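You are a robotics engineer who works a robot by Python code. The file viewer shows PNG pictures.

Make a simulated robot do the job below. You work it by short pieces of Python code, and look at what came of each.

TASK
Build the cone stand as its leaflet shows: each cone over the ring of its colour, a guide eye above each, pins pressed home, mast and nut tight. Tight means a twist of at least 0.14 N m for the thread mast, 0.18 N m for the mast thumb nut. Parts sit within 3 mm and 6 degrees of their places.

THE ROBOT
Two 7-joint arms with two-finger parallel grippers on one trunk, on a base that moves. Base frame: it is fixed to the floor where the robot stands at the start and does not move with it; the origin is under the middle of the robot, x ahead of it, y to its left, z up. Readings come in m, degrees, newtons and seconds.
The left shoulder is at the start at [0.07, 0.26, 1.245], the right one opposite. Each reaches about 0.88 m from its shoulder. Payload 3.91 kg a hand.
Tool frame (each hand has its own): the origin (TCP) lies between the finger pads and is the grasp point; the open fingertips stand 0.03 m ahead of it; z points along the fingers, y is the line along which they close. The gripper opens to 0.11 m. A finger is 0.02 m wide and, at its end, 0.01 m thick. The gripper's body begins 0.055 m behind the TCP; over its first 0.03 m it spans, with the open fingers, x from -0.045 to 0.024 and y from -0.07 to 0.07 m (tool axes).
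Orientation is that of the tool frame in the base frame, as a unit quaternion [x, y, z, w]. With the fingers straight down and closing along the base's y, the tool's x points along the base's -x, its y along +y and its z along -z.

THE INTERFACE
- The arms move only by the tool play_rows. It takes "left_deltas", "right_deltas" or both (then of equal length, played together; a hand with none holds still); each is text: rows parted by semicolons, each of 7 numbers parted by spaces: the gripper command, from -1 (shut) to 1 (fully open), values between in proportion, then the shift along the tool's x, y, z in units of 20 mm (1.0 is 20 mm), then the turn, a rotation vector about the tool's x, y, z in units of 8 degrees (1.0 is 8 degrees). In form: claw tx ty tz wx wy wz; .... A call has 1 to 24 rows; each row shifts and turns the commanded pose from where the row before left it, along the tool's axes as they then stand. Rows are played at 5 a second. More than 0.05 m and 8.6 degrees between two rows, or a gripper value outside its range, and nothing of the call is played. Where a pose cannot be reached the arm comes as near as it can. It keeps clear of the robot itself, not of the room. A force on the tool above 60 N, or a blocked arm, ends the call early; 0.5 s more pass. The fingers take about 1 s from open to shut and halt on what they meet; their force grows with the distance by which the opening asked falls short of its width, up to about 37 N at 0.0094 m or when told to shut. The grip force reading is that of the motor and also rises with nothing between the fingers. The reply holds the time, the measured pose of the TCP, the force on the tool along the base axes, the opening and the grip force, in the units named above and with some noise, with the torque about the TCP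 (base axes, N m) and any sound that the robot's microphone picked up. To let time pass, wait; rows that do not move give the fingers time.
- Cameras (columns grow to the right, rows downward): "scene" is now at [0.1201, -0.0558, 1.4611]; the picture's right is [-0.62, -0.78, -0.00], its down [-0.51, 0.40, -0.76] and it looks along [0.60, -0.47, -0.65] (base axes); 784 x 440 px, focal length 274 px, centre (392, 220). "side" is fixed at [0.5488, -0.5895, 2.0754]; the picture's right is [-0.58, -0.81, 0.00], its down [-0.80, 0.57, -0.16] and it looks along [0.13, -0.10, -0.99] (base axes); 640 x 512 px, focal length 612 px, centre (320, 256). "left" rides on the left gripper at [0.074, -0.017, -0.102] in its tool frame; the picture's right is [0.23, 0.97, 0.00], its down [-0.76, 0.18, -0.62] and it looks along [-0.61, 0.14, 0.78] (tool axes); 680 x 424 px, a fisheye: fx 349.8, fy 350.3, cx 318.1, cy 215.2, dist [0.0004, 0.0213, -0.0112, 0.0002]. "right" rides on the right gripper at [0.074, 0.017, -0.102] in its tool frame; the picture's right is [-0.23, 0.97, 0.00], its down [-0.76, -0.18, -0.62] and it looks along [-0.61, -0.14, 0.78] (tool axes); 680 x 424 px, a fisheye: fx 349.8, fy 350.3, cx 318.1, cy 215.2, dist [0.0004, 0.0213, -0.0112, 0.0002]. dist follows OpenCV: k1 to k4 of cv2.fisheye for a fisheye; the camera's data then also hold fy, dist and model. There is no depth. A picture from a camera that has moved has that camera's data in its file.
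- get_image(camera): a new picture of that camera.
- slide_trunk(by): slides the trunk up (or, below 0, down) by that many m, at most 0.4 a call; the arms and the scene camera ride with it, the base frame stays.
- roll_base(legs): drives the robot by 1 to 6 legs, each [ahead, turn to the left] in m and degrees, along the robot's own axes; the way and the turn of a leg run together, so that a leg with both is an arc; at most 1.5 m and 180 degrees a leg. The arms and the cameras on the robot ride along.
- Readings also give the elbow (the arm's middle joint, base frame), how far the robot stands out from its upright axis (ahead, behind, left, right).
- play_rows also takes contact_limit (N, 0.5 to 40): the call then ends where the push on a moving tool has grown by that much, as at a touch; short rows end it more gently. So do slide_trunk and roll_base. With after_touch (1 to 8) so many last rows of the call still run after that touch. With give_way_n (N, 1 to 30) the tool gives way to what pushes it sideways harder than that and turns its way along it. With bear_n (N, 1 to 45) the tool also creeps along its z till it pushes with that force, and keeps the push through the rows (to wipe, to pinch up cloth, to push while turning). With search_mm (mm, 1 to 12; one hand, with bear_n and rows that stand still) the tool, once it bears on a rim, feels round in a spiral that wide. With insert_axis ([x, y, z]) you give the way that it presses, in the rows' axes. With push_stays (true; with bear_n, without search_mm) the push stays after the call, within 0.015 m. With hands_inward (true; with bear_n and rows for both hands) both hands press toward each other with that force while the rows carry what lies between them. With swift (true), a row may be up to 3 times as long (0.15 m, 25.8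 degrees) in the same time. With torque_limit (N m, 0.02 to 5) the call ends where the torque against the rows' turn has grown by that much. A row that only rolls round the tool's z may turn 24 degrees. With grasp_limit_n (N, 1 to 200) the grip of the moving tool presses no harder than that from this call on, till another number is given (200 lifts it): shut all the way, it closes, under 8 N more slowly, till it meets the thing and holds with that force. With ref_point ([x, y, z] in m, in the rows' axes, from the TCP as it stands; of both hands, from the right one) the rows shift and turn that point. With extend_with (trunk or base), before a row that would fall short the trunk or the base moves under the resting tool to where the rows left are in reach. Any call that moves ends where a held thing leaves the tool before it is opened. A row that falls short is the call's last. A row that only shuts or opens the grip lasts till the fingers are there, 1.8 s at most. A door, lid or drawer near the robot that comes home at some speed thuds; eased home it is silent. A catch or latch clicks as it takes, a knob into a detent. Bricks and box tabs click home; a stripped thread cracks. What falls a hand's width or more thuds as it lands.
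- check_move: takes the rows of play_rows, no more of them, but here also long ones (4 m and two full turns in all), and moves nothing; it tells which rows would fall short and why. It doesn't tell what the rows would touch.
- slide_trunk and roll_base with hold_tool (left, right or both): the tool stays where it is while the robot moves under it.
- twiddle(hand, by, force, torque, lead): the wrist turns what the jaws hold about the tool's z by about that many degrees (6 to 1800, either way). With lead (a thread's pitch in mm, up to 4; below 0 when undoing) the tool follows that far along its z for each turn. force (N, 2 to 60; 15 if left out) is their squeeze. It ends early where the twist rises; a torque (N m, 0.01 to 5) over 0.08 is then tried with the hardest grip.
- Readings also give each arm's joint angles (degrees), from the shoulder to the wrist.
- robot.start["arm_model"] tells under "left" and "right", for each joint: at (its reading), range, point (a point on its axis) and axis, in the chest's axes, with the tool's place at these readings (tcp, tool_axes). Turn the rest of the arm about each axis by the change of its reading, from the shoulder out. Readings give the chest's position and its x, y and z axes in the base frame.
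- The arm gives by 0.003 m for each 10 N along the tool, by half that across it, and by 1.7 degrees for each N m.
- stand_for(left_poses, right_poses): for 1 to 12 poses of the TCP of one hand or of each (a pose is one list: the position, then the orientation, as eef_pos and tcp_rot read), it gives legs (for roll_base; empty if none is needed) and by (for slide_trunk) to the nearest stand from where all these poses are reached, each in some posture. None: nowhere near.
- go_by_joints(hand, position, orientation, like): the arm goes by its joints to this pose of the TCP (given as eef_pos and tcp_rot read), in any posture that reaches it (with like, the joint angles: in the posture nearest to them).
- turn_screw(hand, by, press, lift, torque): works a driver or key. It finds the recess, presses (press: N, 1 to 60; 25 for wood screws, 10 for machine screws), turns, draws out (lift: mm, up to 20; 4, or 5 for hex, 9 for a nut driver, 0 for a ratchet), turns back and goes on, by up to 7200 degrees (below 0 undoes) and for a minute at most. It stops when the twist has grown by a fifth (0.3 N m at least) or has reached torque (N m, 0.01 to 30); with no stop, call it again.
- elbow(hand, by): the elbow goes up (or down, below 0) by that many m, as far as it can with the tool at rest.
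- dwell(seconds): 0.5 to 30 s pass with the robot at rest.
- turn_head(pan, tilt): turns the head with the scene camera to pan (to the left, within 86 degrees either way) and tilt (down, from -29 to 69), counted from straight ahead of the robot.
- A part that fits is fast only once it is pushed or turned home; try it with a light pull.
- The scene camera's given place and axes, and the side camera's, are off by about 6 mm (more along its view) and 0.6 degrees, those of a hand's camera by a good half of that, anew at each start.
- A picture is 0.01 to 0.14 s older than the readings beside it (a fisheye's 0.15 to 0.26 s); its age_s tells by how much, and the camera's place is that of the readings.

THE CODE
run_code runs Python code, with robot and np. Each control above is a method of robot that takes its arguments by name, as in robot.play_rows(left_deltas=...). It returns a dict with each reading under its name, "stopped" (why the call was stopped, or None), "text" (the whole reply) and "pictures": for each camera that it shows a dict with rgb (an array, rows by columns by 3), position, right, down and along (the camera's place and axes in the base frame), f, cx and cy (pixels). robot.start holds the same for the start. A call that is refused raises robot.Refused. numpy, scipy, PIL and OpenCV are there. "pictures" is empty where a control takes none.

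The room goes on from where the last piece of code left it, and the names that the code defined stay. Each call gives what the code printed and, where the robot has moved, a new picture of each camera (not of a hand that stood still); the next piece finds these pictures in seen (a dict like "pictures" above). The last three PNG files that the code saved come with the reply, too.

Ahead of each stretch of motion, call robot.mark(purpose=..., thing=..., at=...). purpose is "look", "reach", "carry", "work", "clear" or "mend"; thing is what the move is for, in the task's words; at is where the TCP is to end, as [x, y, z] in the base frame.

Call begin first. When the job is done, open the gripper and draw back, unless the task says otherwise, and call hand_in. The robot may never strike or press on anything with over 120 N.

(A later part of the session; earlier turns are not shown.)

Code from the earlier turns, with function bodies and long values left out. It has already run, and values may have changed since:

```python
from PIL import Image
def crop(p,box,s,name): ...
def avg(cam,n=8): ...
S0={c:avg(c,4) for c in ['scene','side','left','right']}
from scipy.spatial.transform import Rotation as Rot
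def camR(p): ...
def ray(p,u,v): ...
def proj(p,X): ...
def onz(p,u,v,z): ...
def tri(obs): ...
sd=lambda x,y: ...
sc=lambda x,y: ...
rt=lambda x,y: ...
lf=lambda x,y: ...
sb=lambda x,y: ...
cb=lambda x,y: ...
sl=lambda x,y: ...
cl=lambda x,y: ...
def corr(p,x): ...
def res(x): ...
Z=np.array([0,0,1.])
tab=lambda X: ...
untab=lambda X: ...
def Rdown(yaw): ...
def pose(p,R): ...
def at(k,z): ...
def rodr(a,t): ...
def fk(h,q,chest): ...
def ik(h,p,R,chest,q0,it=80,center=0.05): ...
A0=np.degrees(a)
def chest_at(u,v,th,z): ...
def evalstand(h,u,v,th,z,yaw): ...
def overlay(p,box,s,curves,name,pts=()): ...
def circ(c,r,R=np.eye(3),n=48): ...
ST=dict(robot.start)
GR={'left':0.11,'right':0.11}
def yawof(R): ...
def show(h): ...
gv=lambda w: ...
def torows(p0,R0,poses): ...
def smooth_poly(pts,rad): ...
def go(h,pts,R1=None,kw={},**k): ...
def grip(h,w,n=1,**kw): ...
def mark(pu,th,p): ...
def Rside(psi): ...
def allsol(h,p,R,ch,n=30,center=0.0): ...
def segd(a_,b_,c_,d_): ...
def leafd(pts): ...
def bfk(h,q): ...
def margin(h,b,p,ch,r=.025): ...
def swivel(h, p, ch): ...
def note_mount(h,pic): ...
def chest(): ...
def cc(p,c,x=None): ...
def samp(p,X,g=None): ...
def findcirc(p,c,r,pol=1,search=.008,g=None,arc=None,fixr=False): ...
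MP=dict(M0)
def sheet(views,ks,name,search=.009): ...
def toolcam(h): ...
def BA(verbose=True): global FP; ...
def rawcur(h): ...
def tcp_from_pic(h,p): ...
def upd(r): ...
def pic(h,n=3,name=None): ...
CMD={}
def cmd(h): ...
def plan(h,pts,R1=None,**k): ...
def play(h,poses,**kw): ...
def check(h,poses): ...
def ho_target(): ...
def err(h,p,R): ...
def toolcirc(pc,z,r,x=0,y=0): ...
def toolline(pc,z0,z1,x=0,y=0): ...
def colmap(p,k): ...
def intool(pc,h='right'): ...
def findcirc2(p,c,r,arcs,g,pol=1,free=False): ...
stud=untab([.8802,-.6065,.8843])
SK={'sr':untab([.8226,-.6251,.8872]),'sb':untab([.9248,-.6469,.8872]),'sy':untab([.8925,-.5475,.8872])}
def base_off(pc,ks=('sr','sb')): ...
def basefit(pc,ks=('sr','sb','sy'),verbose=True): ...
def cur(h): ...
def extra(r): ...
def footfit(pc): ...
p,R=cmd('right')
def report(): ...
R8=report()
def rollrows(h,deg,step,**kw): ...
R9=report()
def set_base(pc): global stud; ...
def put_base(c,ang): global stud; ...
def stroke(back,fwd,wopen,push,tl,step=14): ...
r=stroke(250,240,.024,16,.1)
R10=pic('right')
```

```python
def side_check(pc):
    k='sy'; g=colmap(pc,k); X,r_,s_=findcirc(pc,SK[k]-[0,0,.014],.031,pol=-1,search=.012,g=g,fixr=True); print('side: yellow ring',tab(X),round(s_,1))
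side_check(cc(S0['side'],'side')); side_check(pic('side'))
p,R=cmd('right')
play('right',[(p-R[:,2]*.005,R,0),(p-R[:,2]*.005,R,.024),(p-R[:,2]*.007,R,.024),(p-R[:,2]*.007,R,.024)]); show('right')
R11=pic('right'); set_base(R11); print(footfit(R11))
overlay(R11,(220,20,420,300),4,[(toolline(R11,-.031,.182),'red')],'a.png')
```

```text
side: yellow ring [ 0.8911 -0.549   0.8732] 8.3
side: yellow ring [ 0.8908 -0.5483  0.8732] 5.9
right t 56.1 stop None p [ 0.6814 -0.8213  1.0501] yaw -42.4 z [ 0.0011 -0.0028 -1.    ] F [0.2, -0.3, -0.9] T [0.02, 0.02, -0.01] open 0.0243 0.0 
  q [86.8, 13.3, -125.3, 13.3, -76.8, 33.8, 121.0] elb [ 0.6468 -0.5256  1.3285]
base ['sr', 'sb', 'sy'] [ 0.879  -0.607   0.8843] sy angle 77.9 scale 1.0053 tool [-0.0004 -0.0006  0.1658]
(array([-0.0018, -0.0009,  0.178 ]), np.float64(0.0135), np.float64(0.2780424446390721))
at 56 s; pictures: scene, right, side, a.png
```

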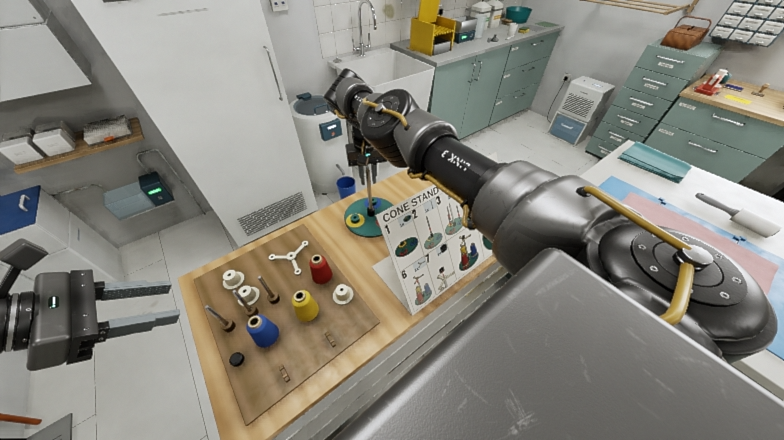

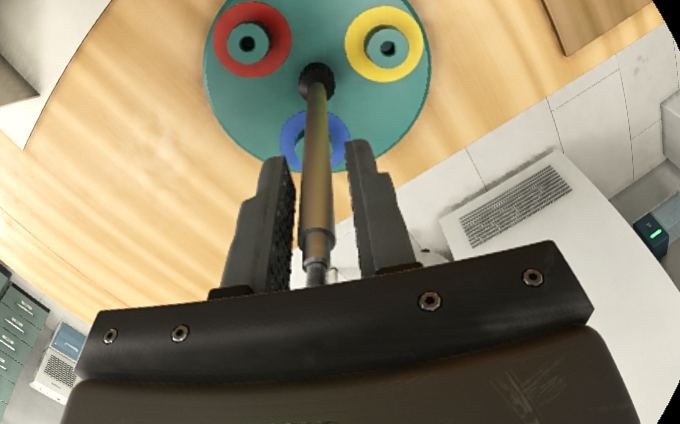

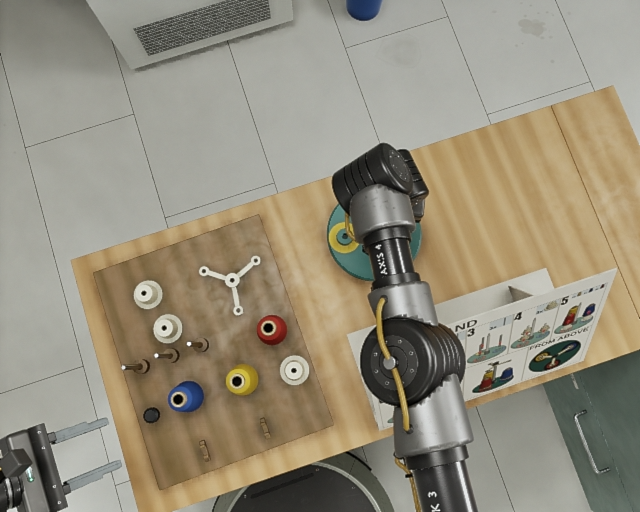

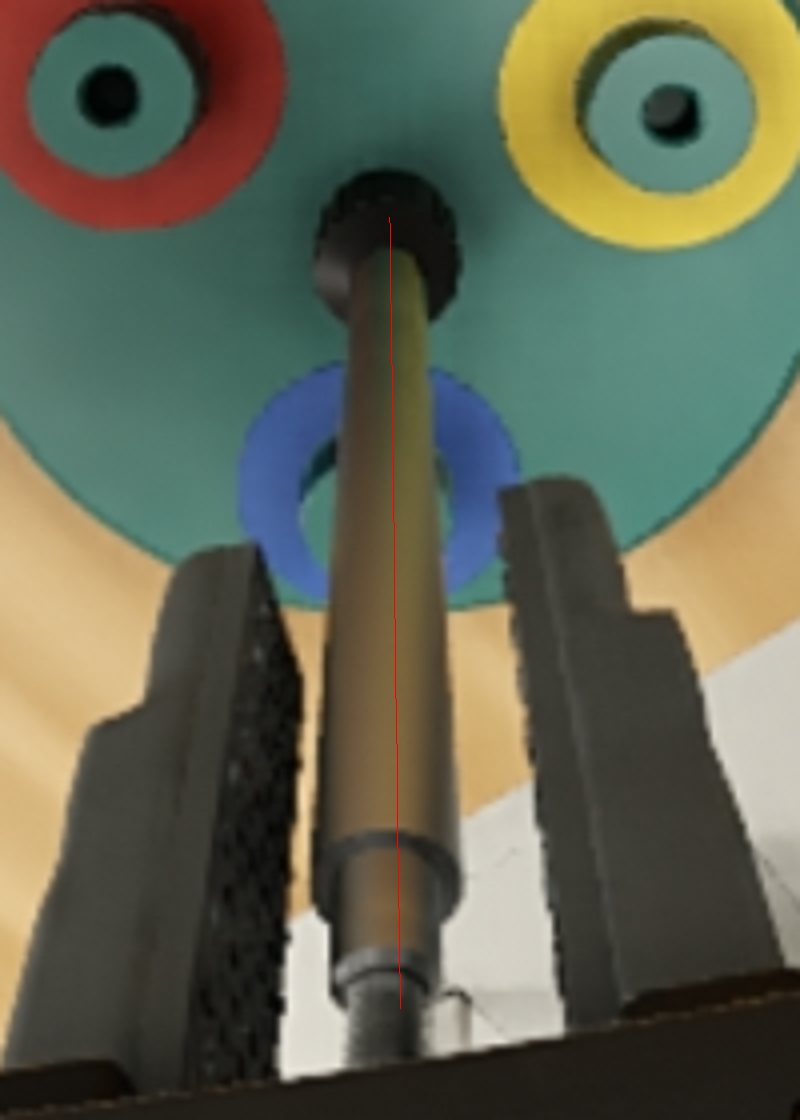

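```python
def rollto(h,dp,deg,step,w=None,hold=0,**kw):
    p,R=cmd(h); n=int(np.ceil(abs(deg)/step)); w=GR[h] if w is None else w
    ps=[(p+np.array(dp)*(i+1)/n,R@Rot.from_euler('z',deg*(i+1)/n,degrees=True).as_matrix(),w) for i in range(n)]
    return play(h,ps+[ps[-1]]*hold,**kw)
p,R=cmd('right')
try: rollto('right',R@[-.0004,-.0008,-.003],-250,23.5)
except robot.Refused as e:
    print(e); play('right',[(p+R@[-.0004,-.0008,-.003],R@Rot.from_euler('z',-8,degrees=True).as_matrix(),.024)]); rollto('right',[0,0,0],-242,23.5)
grip('right',0.0,grasp_limit_n=14); show('right')
r=rollto('right',[0,0,0],230,12,hold=2,bear_n=7,torque_limit=.08); show('right'); extra(r)
R12=pic('right'); set_base(R12); print(footfit(R12))
```

```text
right t 60.2 stop None p [ 0.6823 -0.8229  1.0542] yaw -152.6 z [ 0.0036  0.0017 -1.    ] F [0.8, -2.1, 1.1] T [-0.01, -0.03, 0.0] open 0.0126 11.4 
  q [94.1, 20.3, -134.3, 37.8, -63.4, 35.3, -109.3] elb [ 0.6354 -0.5719  1.3716]
right t 64.7 stop None p [ 0.6816 -0.8226  1.054 ] yaw -22.6 z [ 0.0065 -0.0036 -1.    ] F [0.0, -2.3, 6.7] T [-0.11, -0.02, -0.01] open 0.0125 13.3 
  q [86.3, 12.1, -128.0, 10.4, -76.9, 37.1, 100.2] elb [ 0.6448 -0.5168  1.3241]
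['right_mean force: [0.48, -2.46, 7.21]', "right joints allow a turn about the tool's z of: [70.0, -300.0]"]
base ['sr', 'sb', 'sy'] [ 0.8793 -0.6072  0.8843] sy angle 76.0 scale 1.0024 tool [ 0.0009 -0.      0.1697]
(array([0.0007, 0.0001, 0.178 ]), np.float64(0.0135), np.float64(0.20679291009747602))
at 65 s; pictures: scene, right, side
```

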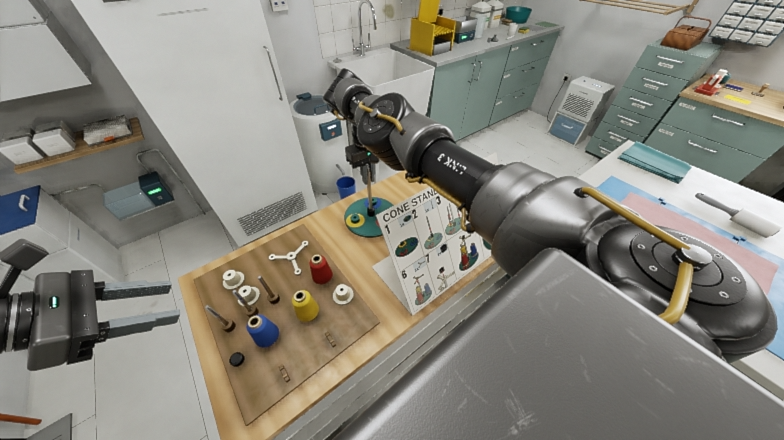

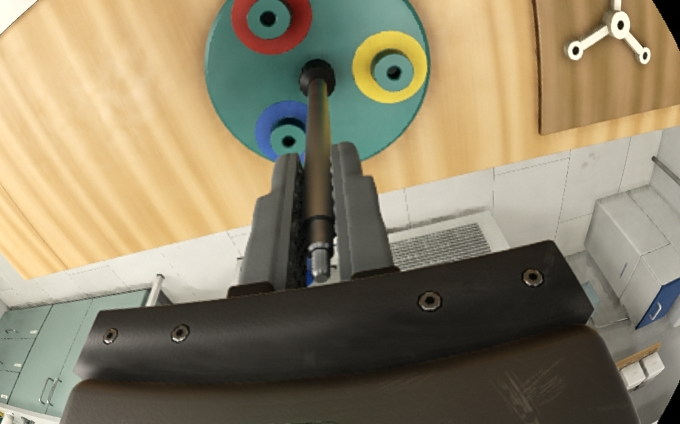

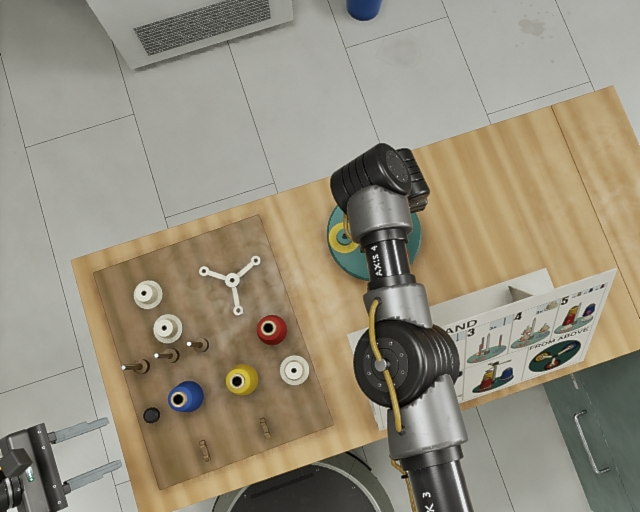

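```python
def tilt_fix(h):
    # rotation (base axes) that makes the measured tool upright
    z=cur(h)[1][:,2]; return np.cross(z,[0,0,-1.])
def stroke(back,fwd,wopen,push,tl,step=12,lift=.004,lim=14):
    p,R=cmd('right'); play('right',[(p-R[:,2]*lift,R,wopen),(p-R[:,2]*lift,R,wopen)])
    pc=pic('right'); set_base(pc)
    rollto('right',[0,0,0],-back,23.5)
    grip('right',0.0,grasp_limit_n=lim); show('right')
    r=rollto('right',[0,0,0],fwd,step,hold=1,bear_n=push,torque_limit=tl); show('right'); extra(r); return r,pc
r,pc=stroke(235,230,.022,7,.08)
print(footfit(pc),pc['tcp'][0])
R13=pic('right'); set_base(R13); print(footfit(R13))
```

```text
base ['sr', 'sb', 'sy'] [ 0.8786 -0.6069  0.8843] sy angle 77.9 scale 1.0027 tool [-0.0002 -0.0006  0.169 ]
right t 69.1 stop None p [ 0.6821 -0.8217  1.0537] yaw -147.7 z [-0.0011  0.0026 -1.    ] F [-0.5, -0.8, 1.1] T [-0.02, 0.0, -0.02] open 0.0124 11.2 
  q [93.8, 19.7, -135.2, 36.6, -63.3, 36.5, -114.5] elb [ 0.6386 -0.5669  1.3719]
right t 73.8 stop None p [ 0.6817 -0.8221  1.0529] yaw -17.7 z [ 0.0006 -0.0019 -1.    ] F [-1.3, -0.9, 8.5] T [0.03, 0.04, 0.01] open 0.0124 11.4 
  q [86.6, 12.2, -131.0, 12.0, -75.3, 39.6, 97.6] elb [ 0.6458 -0.5157  1.3247]
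["right joints allow a turn about the tool's z of: [70.0, -300.0]"]
(array([-0.0005, -0.0007,  0.178 ]), np.float64(0.0135), np.float64(0.26355911979596913)) [ 0.681  -0.8225  1.0533]
base ['sr', 'sb', 'sy'] [ 0.8789 -0.6069  0.8843] sy angle 77.6 scale 1.0004 tool [ 0.0003 -0.      0.1686]
(array([-0.0002,  0.    ,  0.178 ]), np.float64(0.0135), np.float64(0.29786020776816213))
at 74 s; pictures: scene, right, side
```

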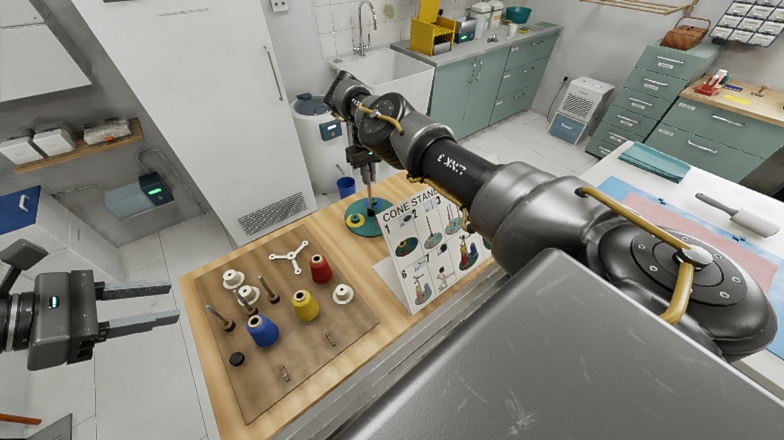

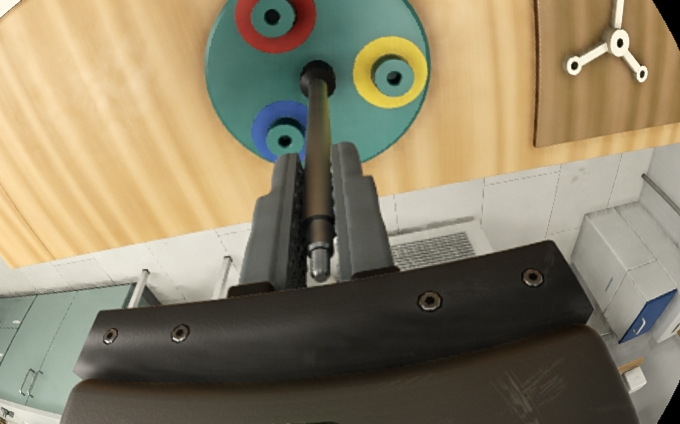

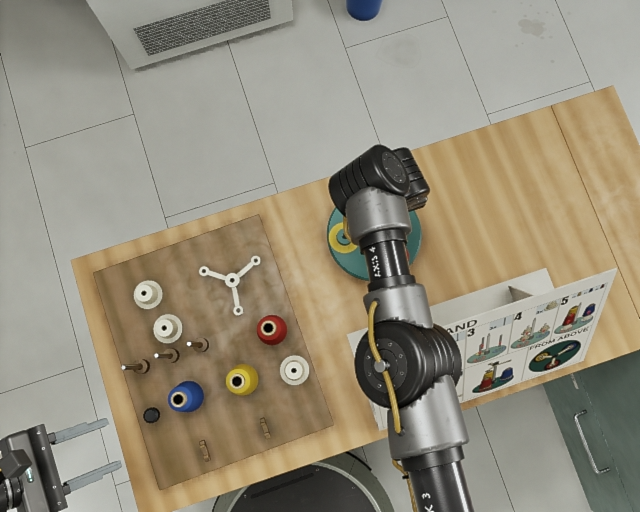

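```python
r,pc=stroke(235,230,.022,7,.08)
print(footfit(pc),pc['tcp'][0])
R14=pic('right'); set_base(R14); print(footfit(R14))
W=Image.new('RGB',(1500,1000))
for i,q in enumerate([R8,R9,R12,R13,R14]):
    W.paste(Image.fromarray((255*(q['rgb']/255.)**.6).astype(np.uint8)).crop((295,195,345,295)).resize((300,600),Image.BICUBIC),(300*i,400))
    W.paste(Image.fromarray((255*(q['rgb']/255.)**.6).astype(np.uint8)).crop((293,45,343,111)).resize((300,396),Image.BICUBIC),(300*i,0)); print(q['tcp'][0][2])
W.save('a.png')
```

```text
base ['sr', 'sb', 'sy'] [ 0.8783 -0.6065  0.8843] sy angle 78.0 scale 1.0050 tool [0.0004 0.0004 0.1692]
right t 78.4 stop None p [ 0.6818 -0.8219  1.0531] yaw -142.5 z [-0.0017 -0.0009 -1.    ] F [-0.5, -0.1, 0.4] T [0.09, 0.0, -0.02] open 0.0126 11.6 
  q [93.7, 19.9, -134.2, 36.6, -64.0, 35.5, -120.2] elb [ 0.6354 -0.5712  1.3673]
right t 80.2 stop stopped in row 7 (right hand): the torque grew by the amount asked; the commanded pose is now the measured one p [ 0.6823 -0.8221  1.0512] yaw 156.0 z [-0.      0.0006 -1.    ] F [-0.5, 1.2, 0.0] T [0.0, 0.01, -0.06] open 0.0127 12.1 
  q [88.4, 15.8, -124.1, 19.6, -75.4, 31.7, -74.0] elb [ 0.6413 -0.5385  1.3413]
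["right joints allow a turn about the tool's z of: [250.0, -120.0]", 'stopped in row 7 (right hand): the torque grew by the amount asked; the commanded pose is now the measured one']
(array([0.0004, 0.0005, 0.178 ]), np.float64(0.0135), np.float64(0.2525873478572555)) [ 0.6812 -0.822   1.0536]
base ['sr', 'sb', 'sy'] [ 0.8803 -0.6068  0.8843] sy angle 84.1 scale 0.9981 tool [0.0008 0.0004 0.1669]
(array([0.    , 0.0002, 0.178 ]), np.float64(0.0135), np.float64(0.29052074323382543))
1.0574619364421478
1.0558499731127853
1.0540290698095027
1.0528996380134674
1.0511741540612622
at 80 s; pictures: scene, right, side, a.png
```

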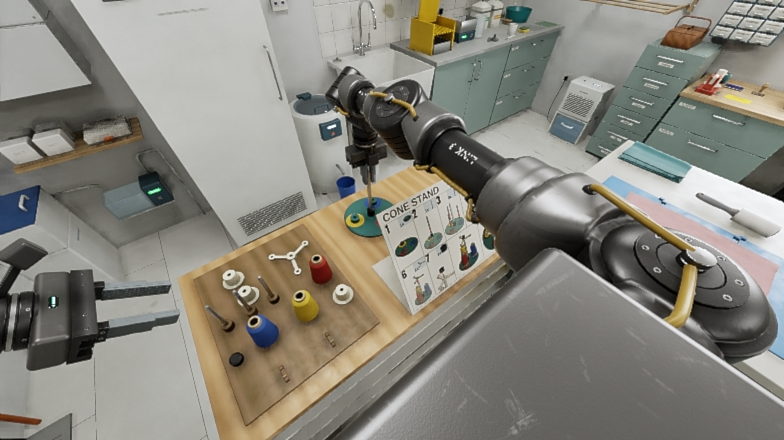

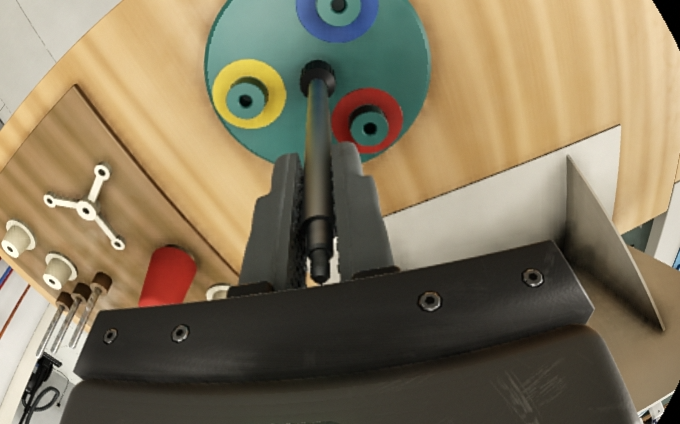

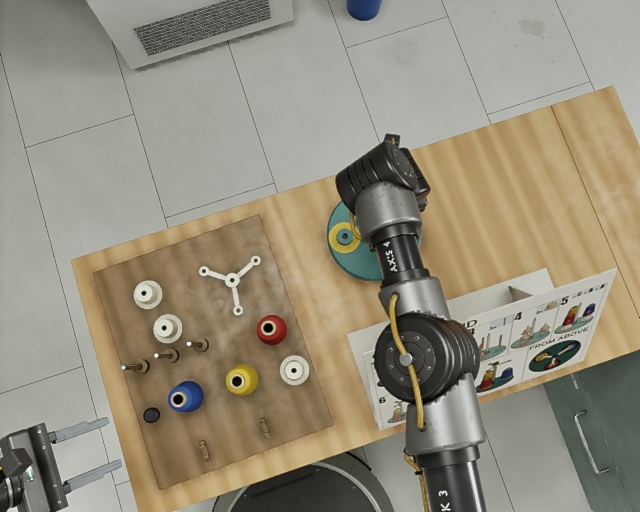

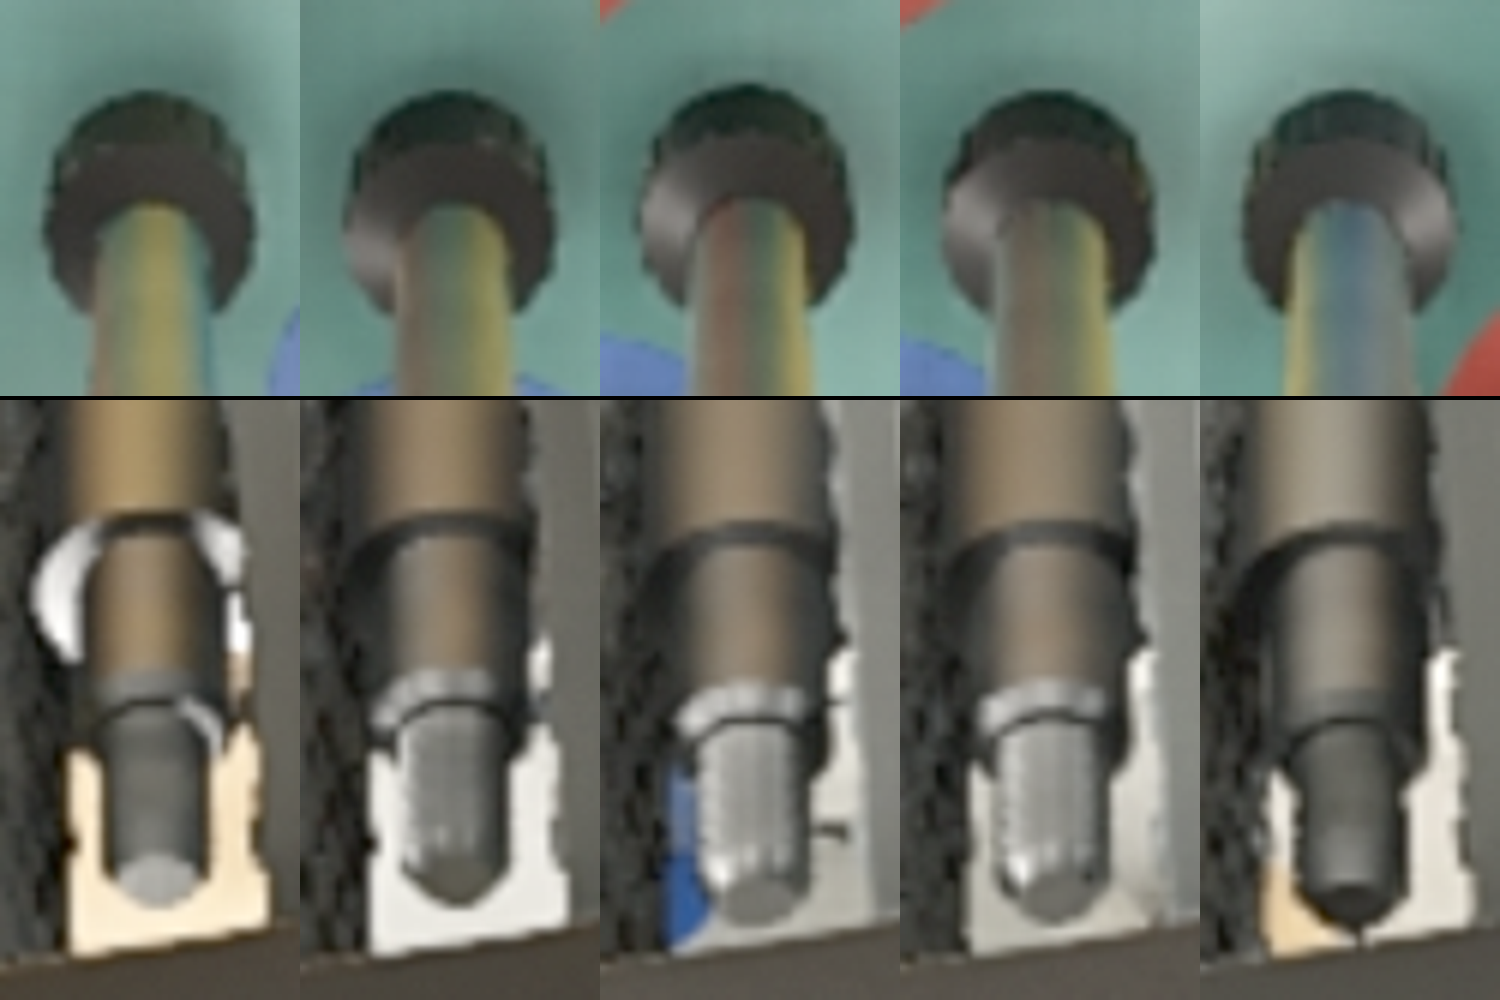

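```python
grip('right',0.0,n=2,grasp_limit_n=200); show('right')
def tighten(target,push,dstep=4,maxdeg=40):
    tot=0; d=dstep
    while tot<maxdeg:
        r=rollto('right',[0,0,0],d,2,hold=1,bear_n=push); tot+=d
        tz=ST['right_torque'][2]; print(tot,'yaw %.1f'%yawof(cur('right')[1]),'z %.4f'%cur('right')[0][2],ST['right_torque'],ST['right_wrist_force'],ST['right_grip_force'],[l for l in r['text'].split('\n') if 'sound' in l or 'heard' in l or 'stop' in l])
        if tz>=target or r['stopped']: break
        if tz>.12: d=min(d,3)
    return r
r=tighten(.15,12,4,24); extra(r)
pc=pic('right'); set_base(pc); side_check(pic('side'))
```

```text
right t 80.9 stop None p [ 0.6824 -0.8219  1.0511] yaw 155.9 z [-0.0003  0.0001 -1.    ] F [0.1, -0.8, 0.2] T [0.01, -0.03, 0.0] open 0.0123 33.3 
  q [88.4, 15.7, -124.4, 19.6, -75.3, 31.9, -73.9] elb [ 0.6413 -0.5385  1.3413]
4 yaw 152.5 z 1.0509 [0.08, 0.14, 0.13] [0.2, -1.6, 10.7] 33.2 []
7 yaw 149.5 z 1.0511 [0.08, 0.14, 0.2] [-0.7, 0.0, 13.0] 33.0 []
["right joints allow a turn about the tool's z of: [240.0, -130.0]"]
base ['sr', 'sb', 'sy'] [ 0.8804 -0.6066  0.8843] sy angle 77.9 scale 0.9984 tool [0.0009 0.0005 0.1668]
side: yellow ring [ 0.8912 -0.5482  0.8732] 7.5
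at 83 s; pictures: scene, right, side
```

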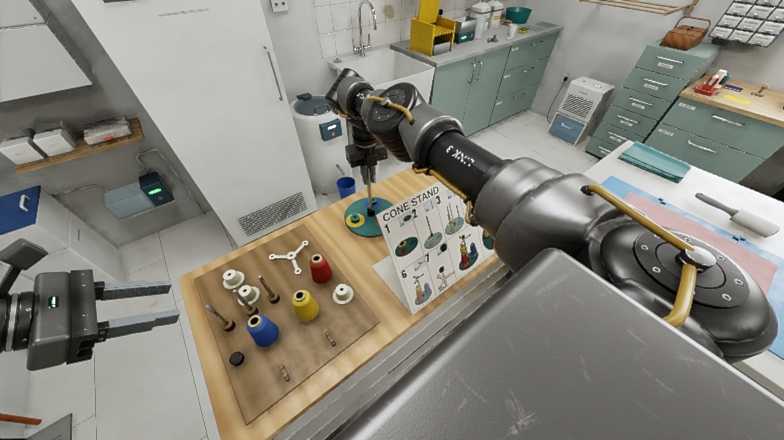

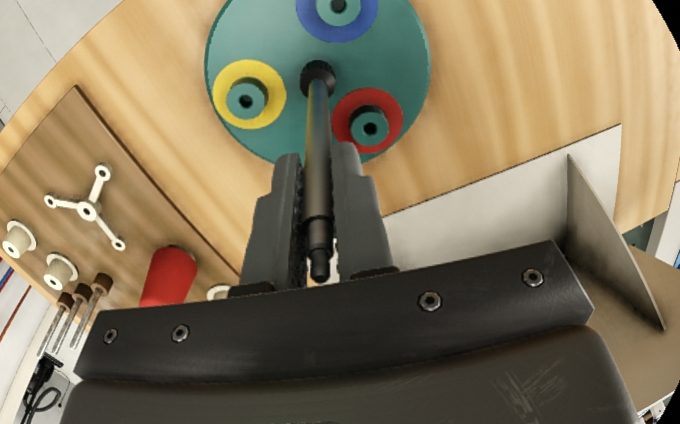

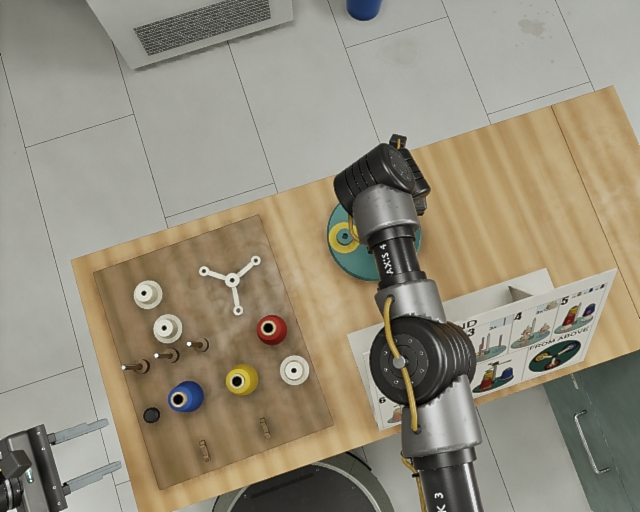

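```python
r=tighten(.24,12,3,3); extra(r)
pc=pic('right'); set_base(pc)
```

```text
3 yaw 146.7 z 1.0510 [0.0, 0.08, 0.17] [-0.7, -0.7, 13.0] 33.2 []
["right joints allow a turn about the tool's z of: [240.0, -130.0]"]
base ['sr', 'sb', 'sy'] [ 0.8798 -0.6065  0.8843] sy angle 77.9 scale 0.9981 tool [0.0003 0.0006 0.1667]
at 84 s; pictures: scene, side
```

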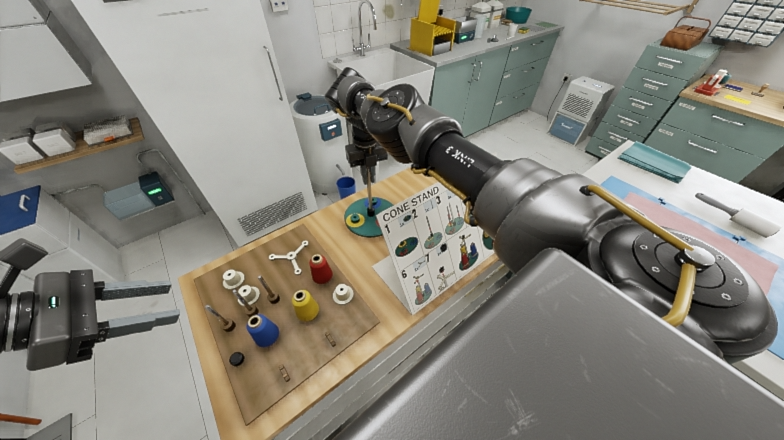

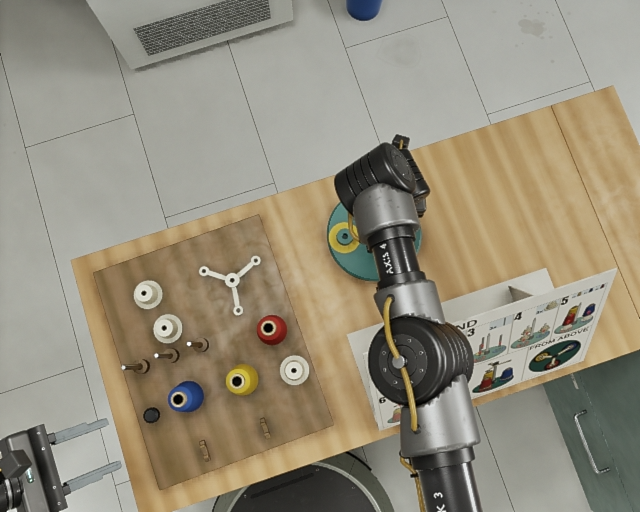

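```python
def tighten(target,push,d=4,maxdeg=40):
    tot=0
    while tot<maxdeg:
        r=rollto('right',[0,0,0],d,2.5,hold=1,bear_n=push); tot+=d
        tz=ST['right_torque'][2]; print(tot,'yaw %.1f'%yawof(cur('right')[1]),'z %.4f'%cur('right')[0][2],ST['right_torque'],ST['right_wrist_force'],ST['right_grip_force'],[l for l in r['text'].split('\n') if 'sound' in l or 'heard' in l or 'stop' in l])
        if tz>=target or r['stopped']: break
    return r
r=tighten(.26,12,5,20); extra(r)
pc=pic('right'); set_base(pc)
```

```text
5 yaw 141.8 z 1.0509 [-0.12, 0.0, 0.21] [-1.0, -0.4, 13.5] 33.2 []
10 yaw 136.7 z 1.0506 [-0.12, 0.03, 0.21] [-1.1, -0.3, 11.1] 33.3 []
15 yaw 131.5 z 1.0507 [-0.08, 0.06, 0.17] [-0.7, -0.6, 10.8] 32.9 []
20 yaw 126.7 z 1.0515 [-0.09, 0.01, 0.24] [-1.0, -0.9, 11.6] 33.6 []
["right joints allow a turn about the tool's z of: [220.0, -150.0]"]
base ['sr', 'sb', 'sy'] [ 0.8785 -0.6071  0.8843] sy angle 76.4 scale 1.0019 tool [-0.0007  0.0006  0.1672]
at 87 s; pictures: scene, right, side
```

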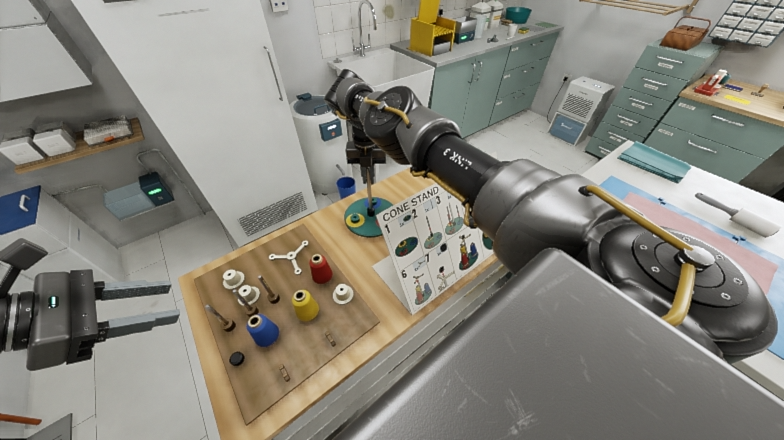

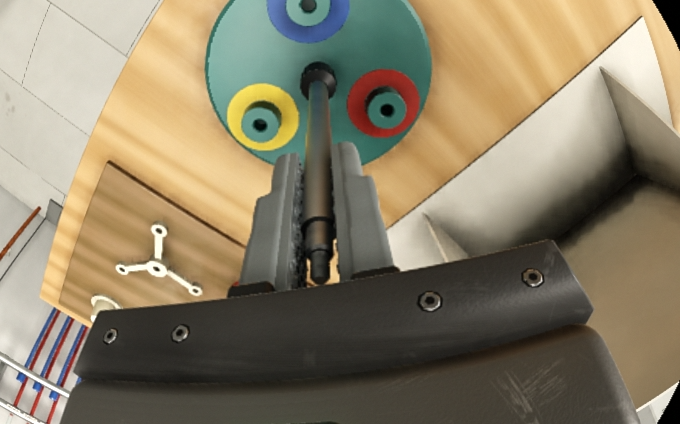

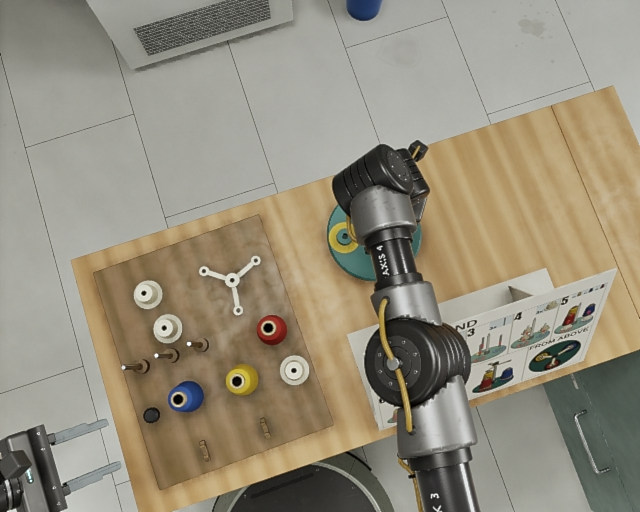

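```python
r=upd(robot.dwell(seconds=.5)); show('right'); extra(r)
pc=pic('right',name='R15'); set_base(pc); side_check(pic('side'))
W=Image.new('RGB',(1500,700))
for i,q in enumerate([R14,pc]):
    W.paste(Image.fromarray((255*(q['rgb']/255.)**.45).astype(np.uint8)).crop((293,52,343,102)).resize((700,700),Image.BICUBIC),(750*i,0))
W.save('a.png')
```

```text
right t 87.5 stop None p [ 0.6813 -0.8224  1.0515] yaw 126.6 z [ 0.0041 -0.0023 -1.    ] F [0.2, 0.0, 11.4] T [-0.08, 0.06, 0.18] open 0.0121 33.0 
  q [87.5, 14.1, -127.4, 16.0, -74.9, 35.3, -45.4] elb [ 0.646  -0.5273  1.3346]
['right_mean force: [-1.44, -0.1, 11.81]']
base ['sr', 'sb', 'sy'] [ 0.8791 -0.6074  0.8843] sy angle 78.0 scale 1.0010 tool [-0.0002  0.0005  0.1672]
side: yellow ring [ 0.8911 -0.548   0.8732] 6.8
at 88 s; pictures: scene, side, a.png
```

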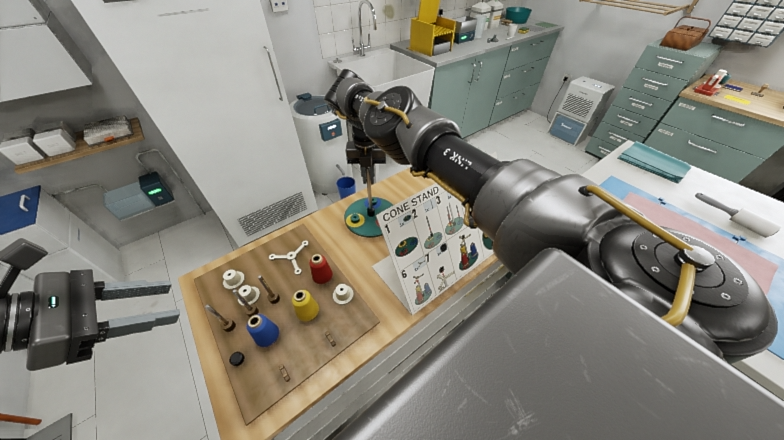

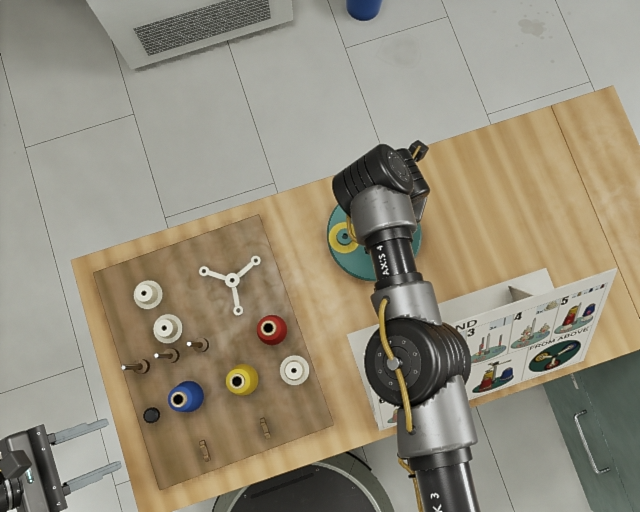

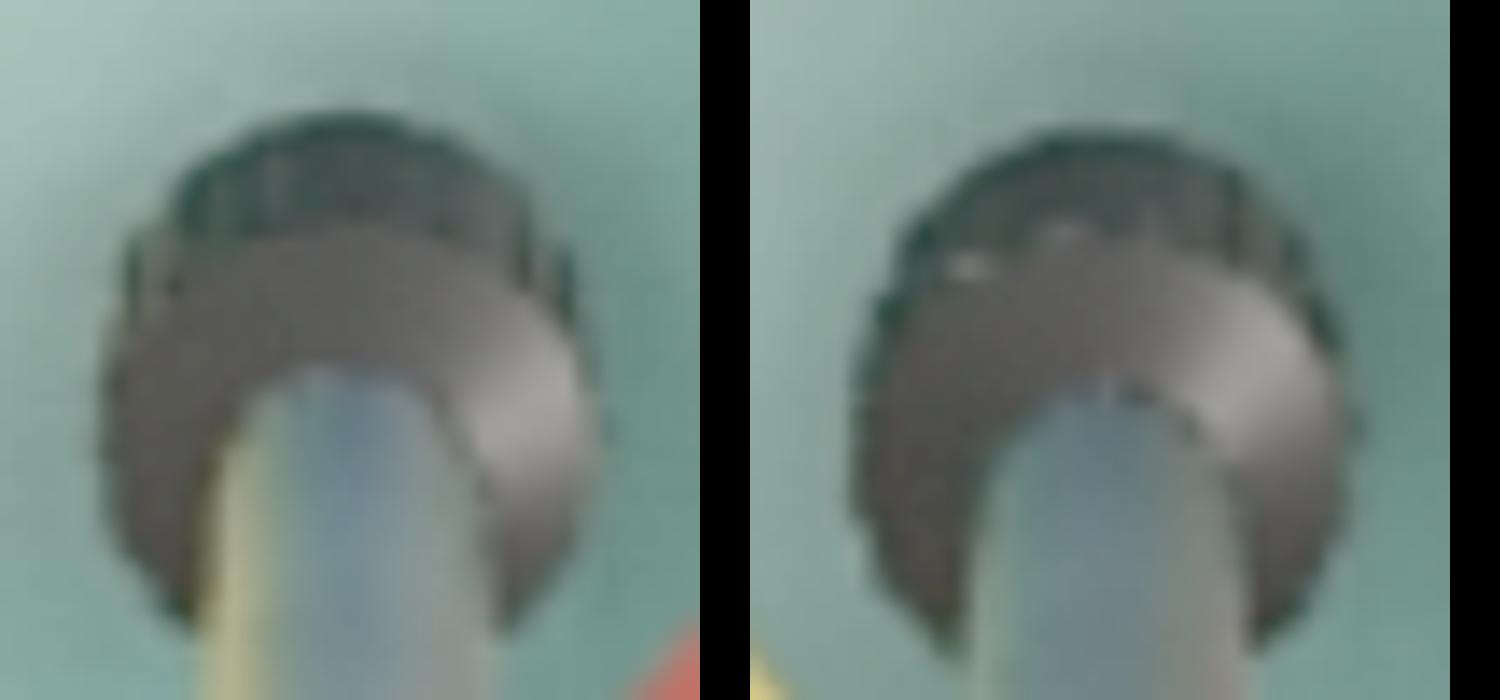

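```python
r=tighten(.28,10,10,30); extra(r)
pc2=pic('right'); set_base(pc2)
W=Image.new('RGB',(1200,800))
for i,q in enumerate([R14,pc,pc2]):
    W.paste(Image.fromarray((255*(q['rgb']/255.)**.6).astype(np.uint8)).crop((295,195,345,295)).resize((400,800),Image.BICUBIC),(400*i,0))
W.save('a.png')
```

```text
10 yaw 116.6 z 1.0509 [-0.11, 0.0, 0.18] [-1.4, -0.7, 9.4] 33.5 []
20 yaw 106.6 z 1.0507 [-0.05, 0.04, 0.22] [-0.3, -1.3, 9.6] 33.5 []
30 yaw 96.7 z 1.0504 [0.0, 0.03, 0.18] [-1.7, -0.9, 9.1] 33.2 []
["right joints allow a turn about the tool's z of: [190.0, -180.0]"]
base ['sr', 'sb', 'sy'] [ 0.8804 -0.6079  0.8843] sy angle 75.4 scale 1.0000 tool [0.0003 0.0003 0.1661]
at 91 s; pictures: scene, right, side, a.png
```

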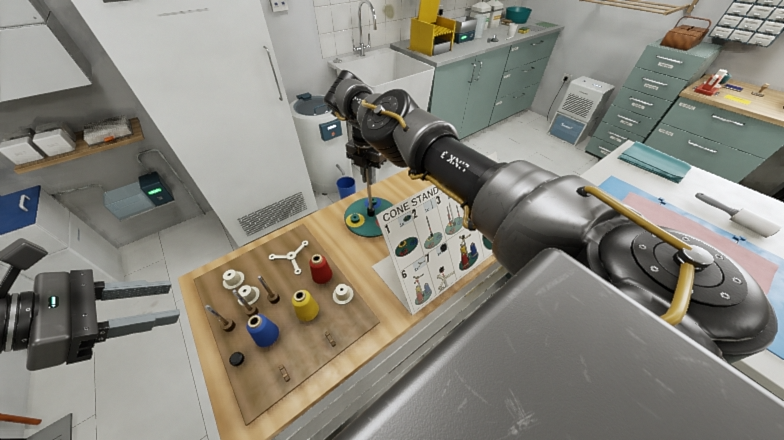

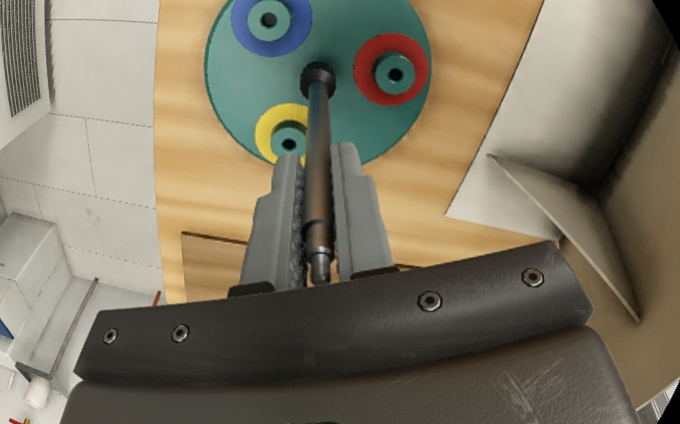

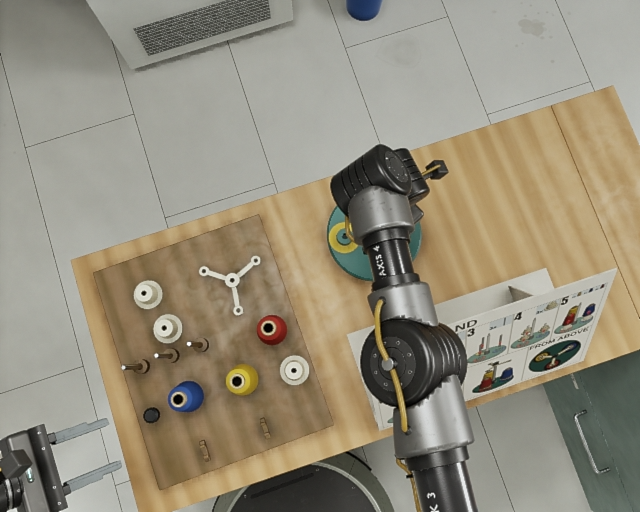

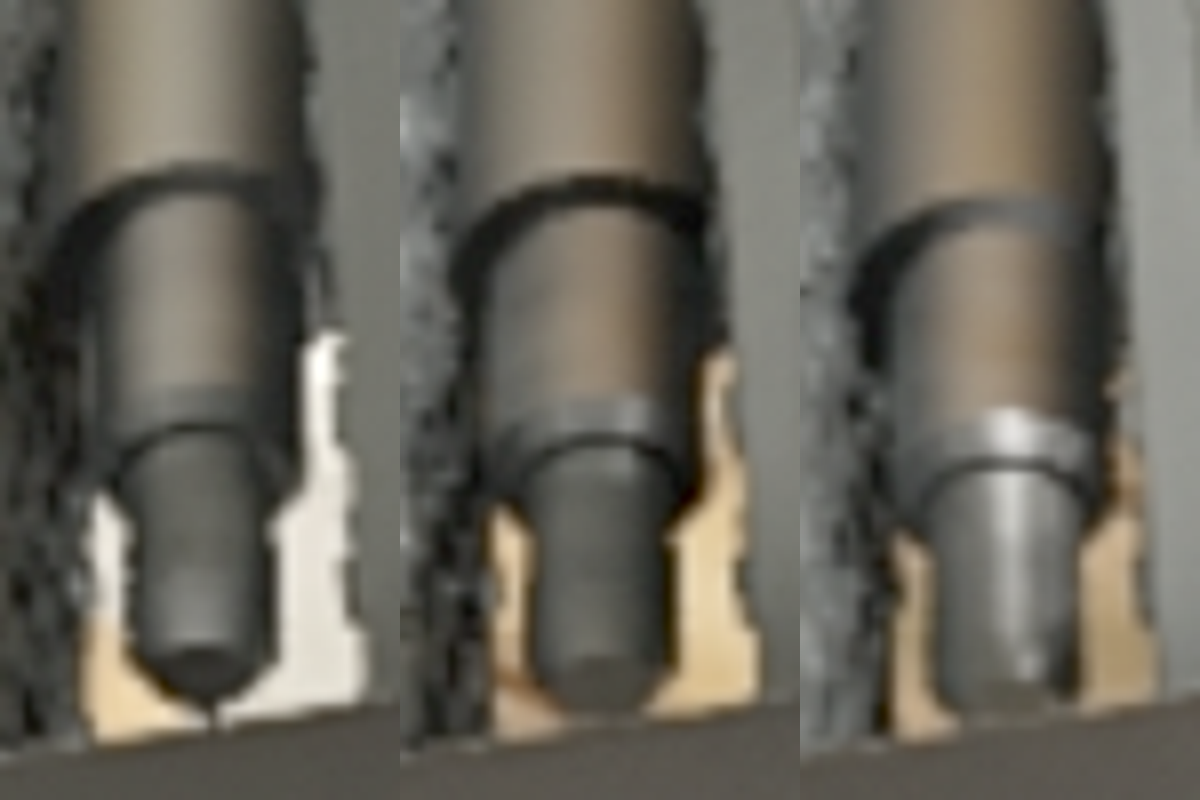

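```python
q=intool(pc2); zt_=pc2['tcp'][0][2]; cdir=np.r_[q['position'][:2],0]; cdir/=np.linalg.norm(cdir)
zz=np.linspace(-.06,.02,801)
for n,r_,row in [('shoulder',.007,220),('step',.0052,246.3),('step top',.004,252),('tip',0,282)]:
    rows_=proj(q,cdir*r_+np.outer(zz,Z))[:,1]; print(n,zt_-zz[np.abs(rows_-row).argmin()])
p,R=cmd('right'); up=p+[0,0,.095]
mark('clear','thread mast',up)
ps=[(p+[0,0,.005],R,.03),(p+[0,0,.005],R,.03)]; GR['right']=.03
ps+=plan('right',[up],start=ps[-1][:2]); play('right',ps); CMD.pop('right'); show('right')
Rb=pic('right',name='R16')
u0,v0,_=tab(np.r_[ST['robot x, y, heading'][:2],0])
tg=[('stud',1.14),('stud',1.09),('sb',.94),('sr',.94),('sr',1.1),('sy',1.1),('p1',1.04),('h1',.918),('h3',.918),('red',1.0),('g0',.895),('nut',.895)]
for th in [18,22,26]:
    ch=chest_at(u0,v0,th,ST['chest position'][2]); o=[swivel('right',np.r_[MP[k][:2],z],ch) for k,z in tg]; print(th,np.round([x[0] for x in o]),np.round(o[2][1]),np.round(o[7][1]))
print(ST['robot x, y, heading'],ST['chest position'])
```

```text
shoulder 1.0645104080305217
step 1.0750104080305216
step top 1.0762104080305217
tip 1.0847104080305217
right t 92.8 stop None p [ 0.6821 -0.8233  1.1393] yaw 96.1 z [-0.0013  0.001  -1.    ] F [-0.5, 1.1, 0.3] T [-0.02, -0.02, -0.01] open 0.0301 0.1 
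  q [99.7, 18.7, -129.2, 31.0, -78.6, 35.5, -9.9] elb [ 0.6378 -0.5586  1.4118]
18 [11. 15. 18. 25. 11. 15. 24.  9. 26. 23. 28. 23.] [  75.   40. -129.   21.  -56.   38.    0.] [ 63.  -3. -12.  11. -30. -71.   0.]
22 [ 8. 13. 26. 19.  8. 14. 24.  7. 27. 23. 28. 26.] [  76.   51. -121.   32.  -57.   29.    0.] [ 65.   3. -22.   9. -52. -63.   0.]
26 [ 5. 11. 28. 14.  2. 12. 24. 24. 25. 22. 29. 26.] [  76.   59. -119.   40.  -56.   25.    0.] [  78.    7. -123.   29.  -60.   23.    0.]
[0.146, -0.2456, -16.5] [0.1461, -0.2449, 1.3697]
at 93 s; pictures: scene, right, side
```

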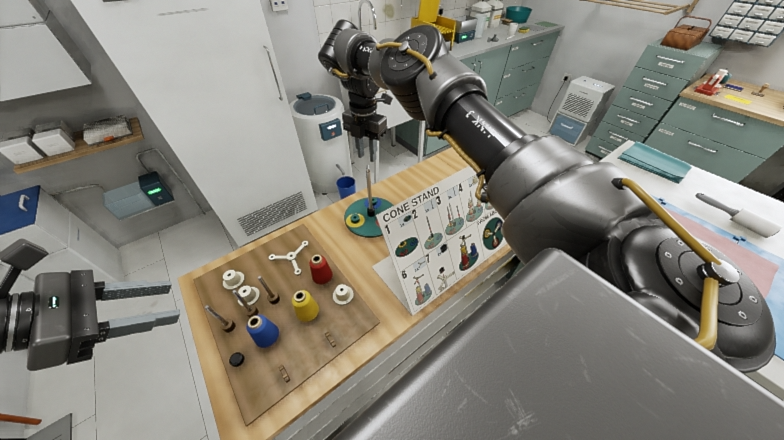

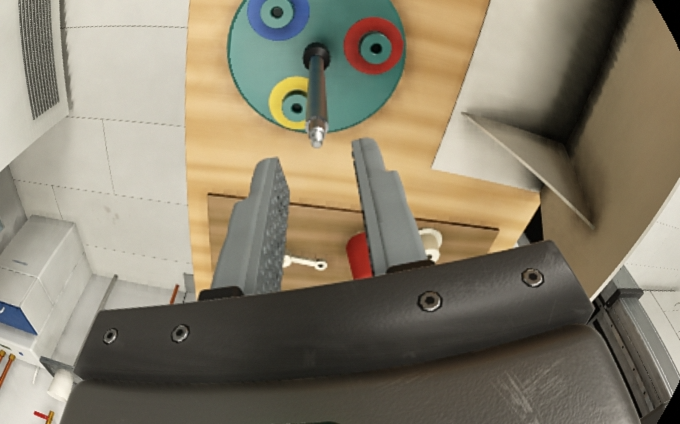

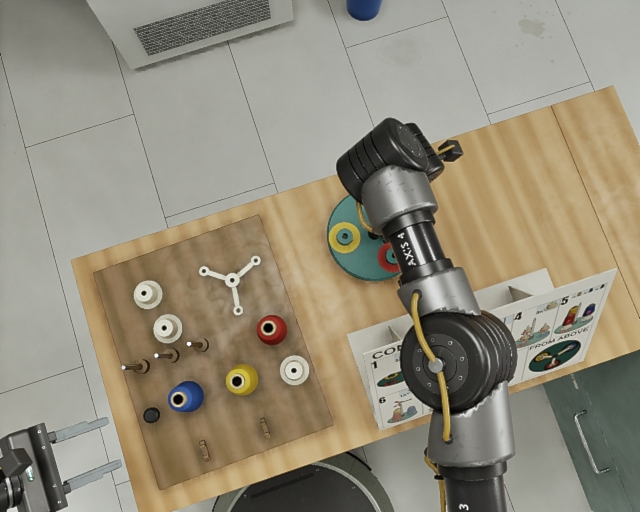

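```python
Rt=lambda y:Rdown(y+A0)
tyaw=lambda R:(yawof(R)-A0)%360
xy=lambda X,z:np.r_[X[:2],z]
mark('reach','pin',xy(MP['p3'],.975))
r=upd(robot.roll_base(legs=[[0,24]])); CMD.clear(); show('right'); print(ST['robot x, y, heading'],tab(cur('right')[0]))
def route(pts,yaw,hold=2,**k):
    p,R=k.get('start') or cmd('right'); y0=tyaw(R); y0=y0-360 if y0>330 else y0
    k.setdefault('rot',(0,.85)); ps=plan('right',pts,Rt(yaw),dyaw=yaw-y0,**k); return ps+[ps[-1]]*hold
ps=route([xy(MP['p3'],1.09),xy(MP['p3'],1.03)],135,rad=.07)
check('right',ps+[(xy(MP['p3'],.975),Rt(135),.03)])
for k,y in [('sb',138),('sr',163),('sy',43)]:
    p2=route([xy(MP['p3'],1.12),untab([.86,-.45,1.15]),xy(SK[k],1.1),xy(SK[k],.94)],y,start=(xy(MP['p3'],.975),Rt(135)),hold=0); check('right',ps+p2)
```

```text
right t 94.9 stop None p [ 0.8694 -0.5566  1.1387] yaw 119.9 z [-0.0027 -0.0013 -1.    ] F [-0.3, 0.2, 0.4] T [-0.02, -0.01, -0.01] open 0.0301 0.0 
  q [99.7, 18.9, -128.8, 31.3, -78.7, 35.1, -9.9] elb [ 0.7508 -0.3586  1.4125]
[0.1463, -0.241, 7.2] [ 0.9877 -0.3001  1.1387]
11 every row is in reach
30 every row is in reach
29 every row is in reach
27 every row is in reach
at 95 s; pictures: scene, right, left, side
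```

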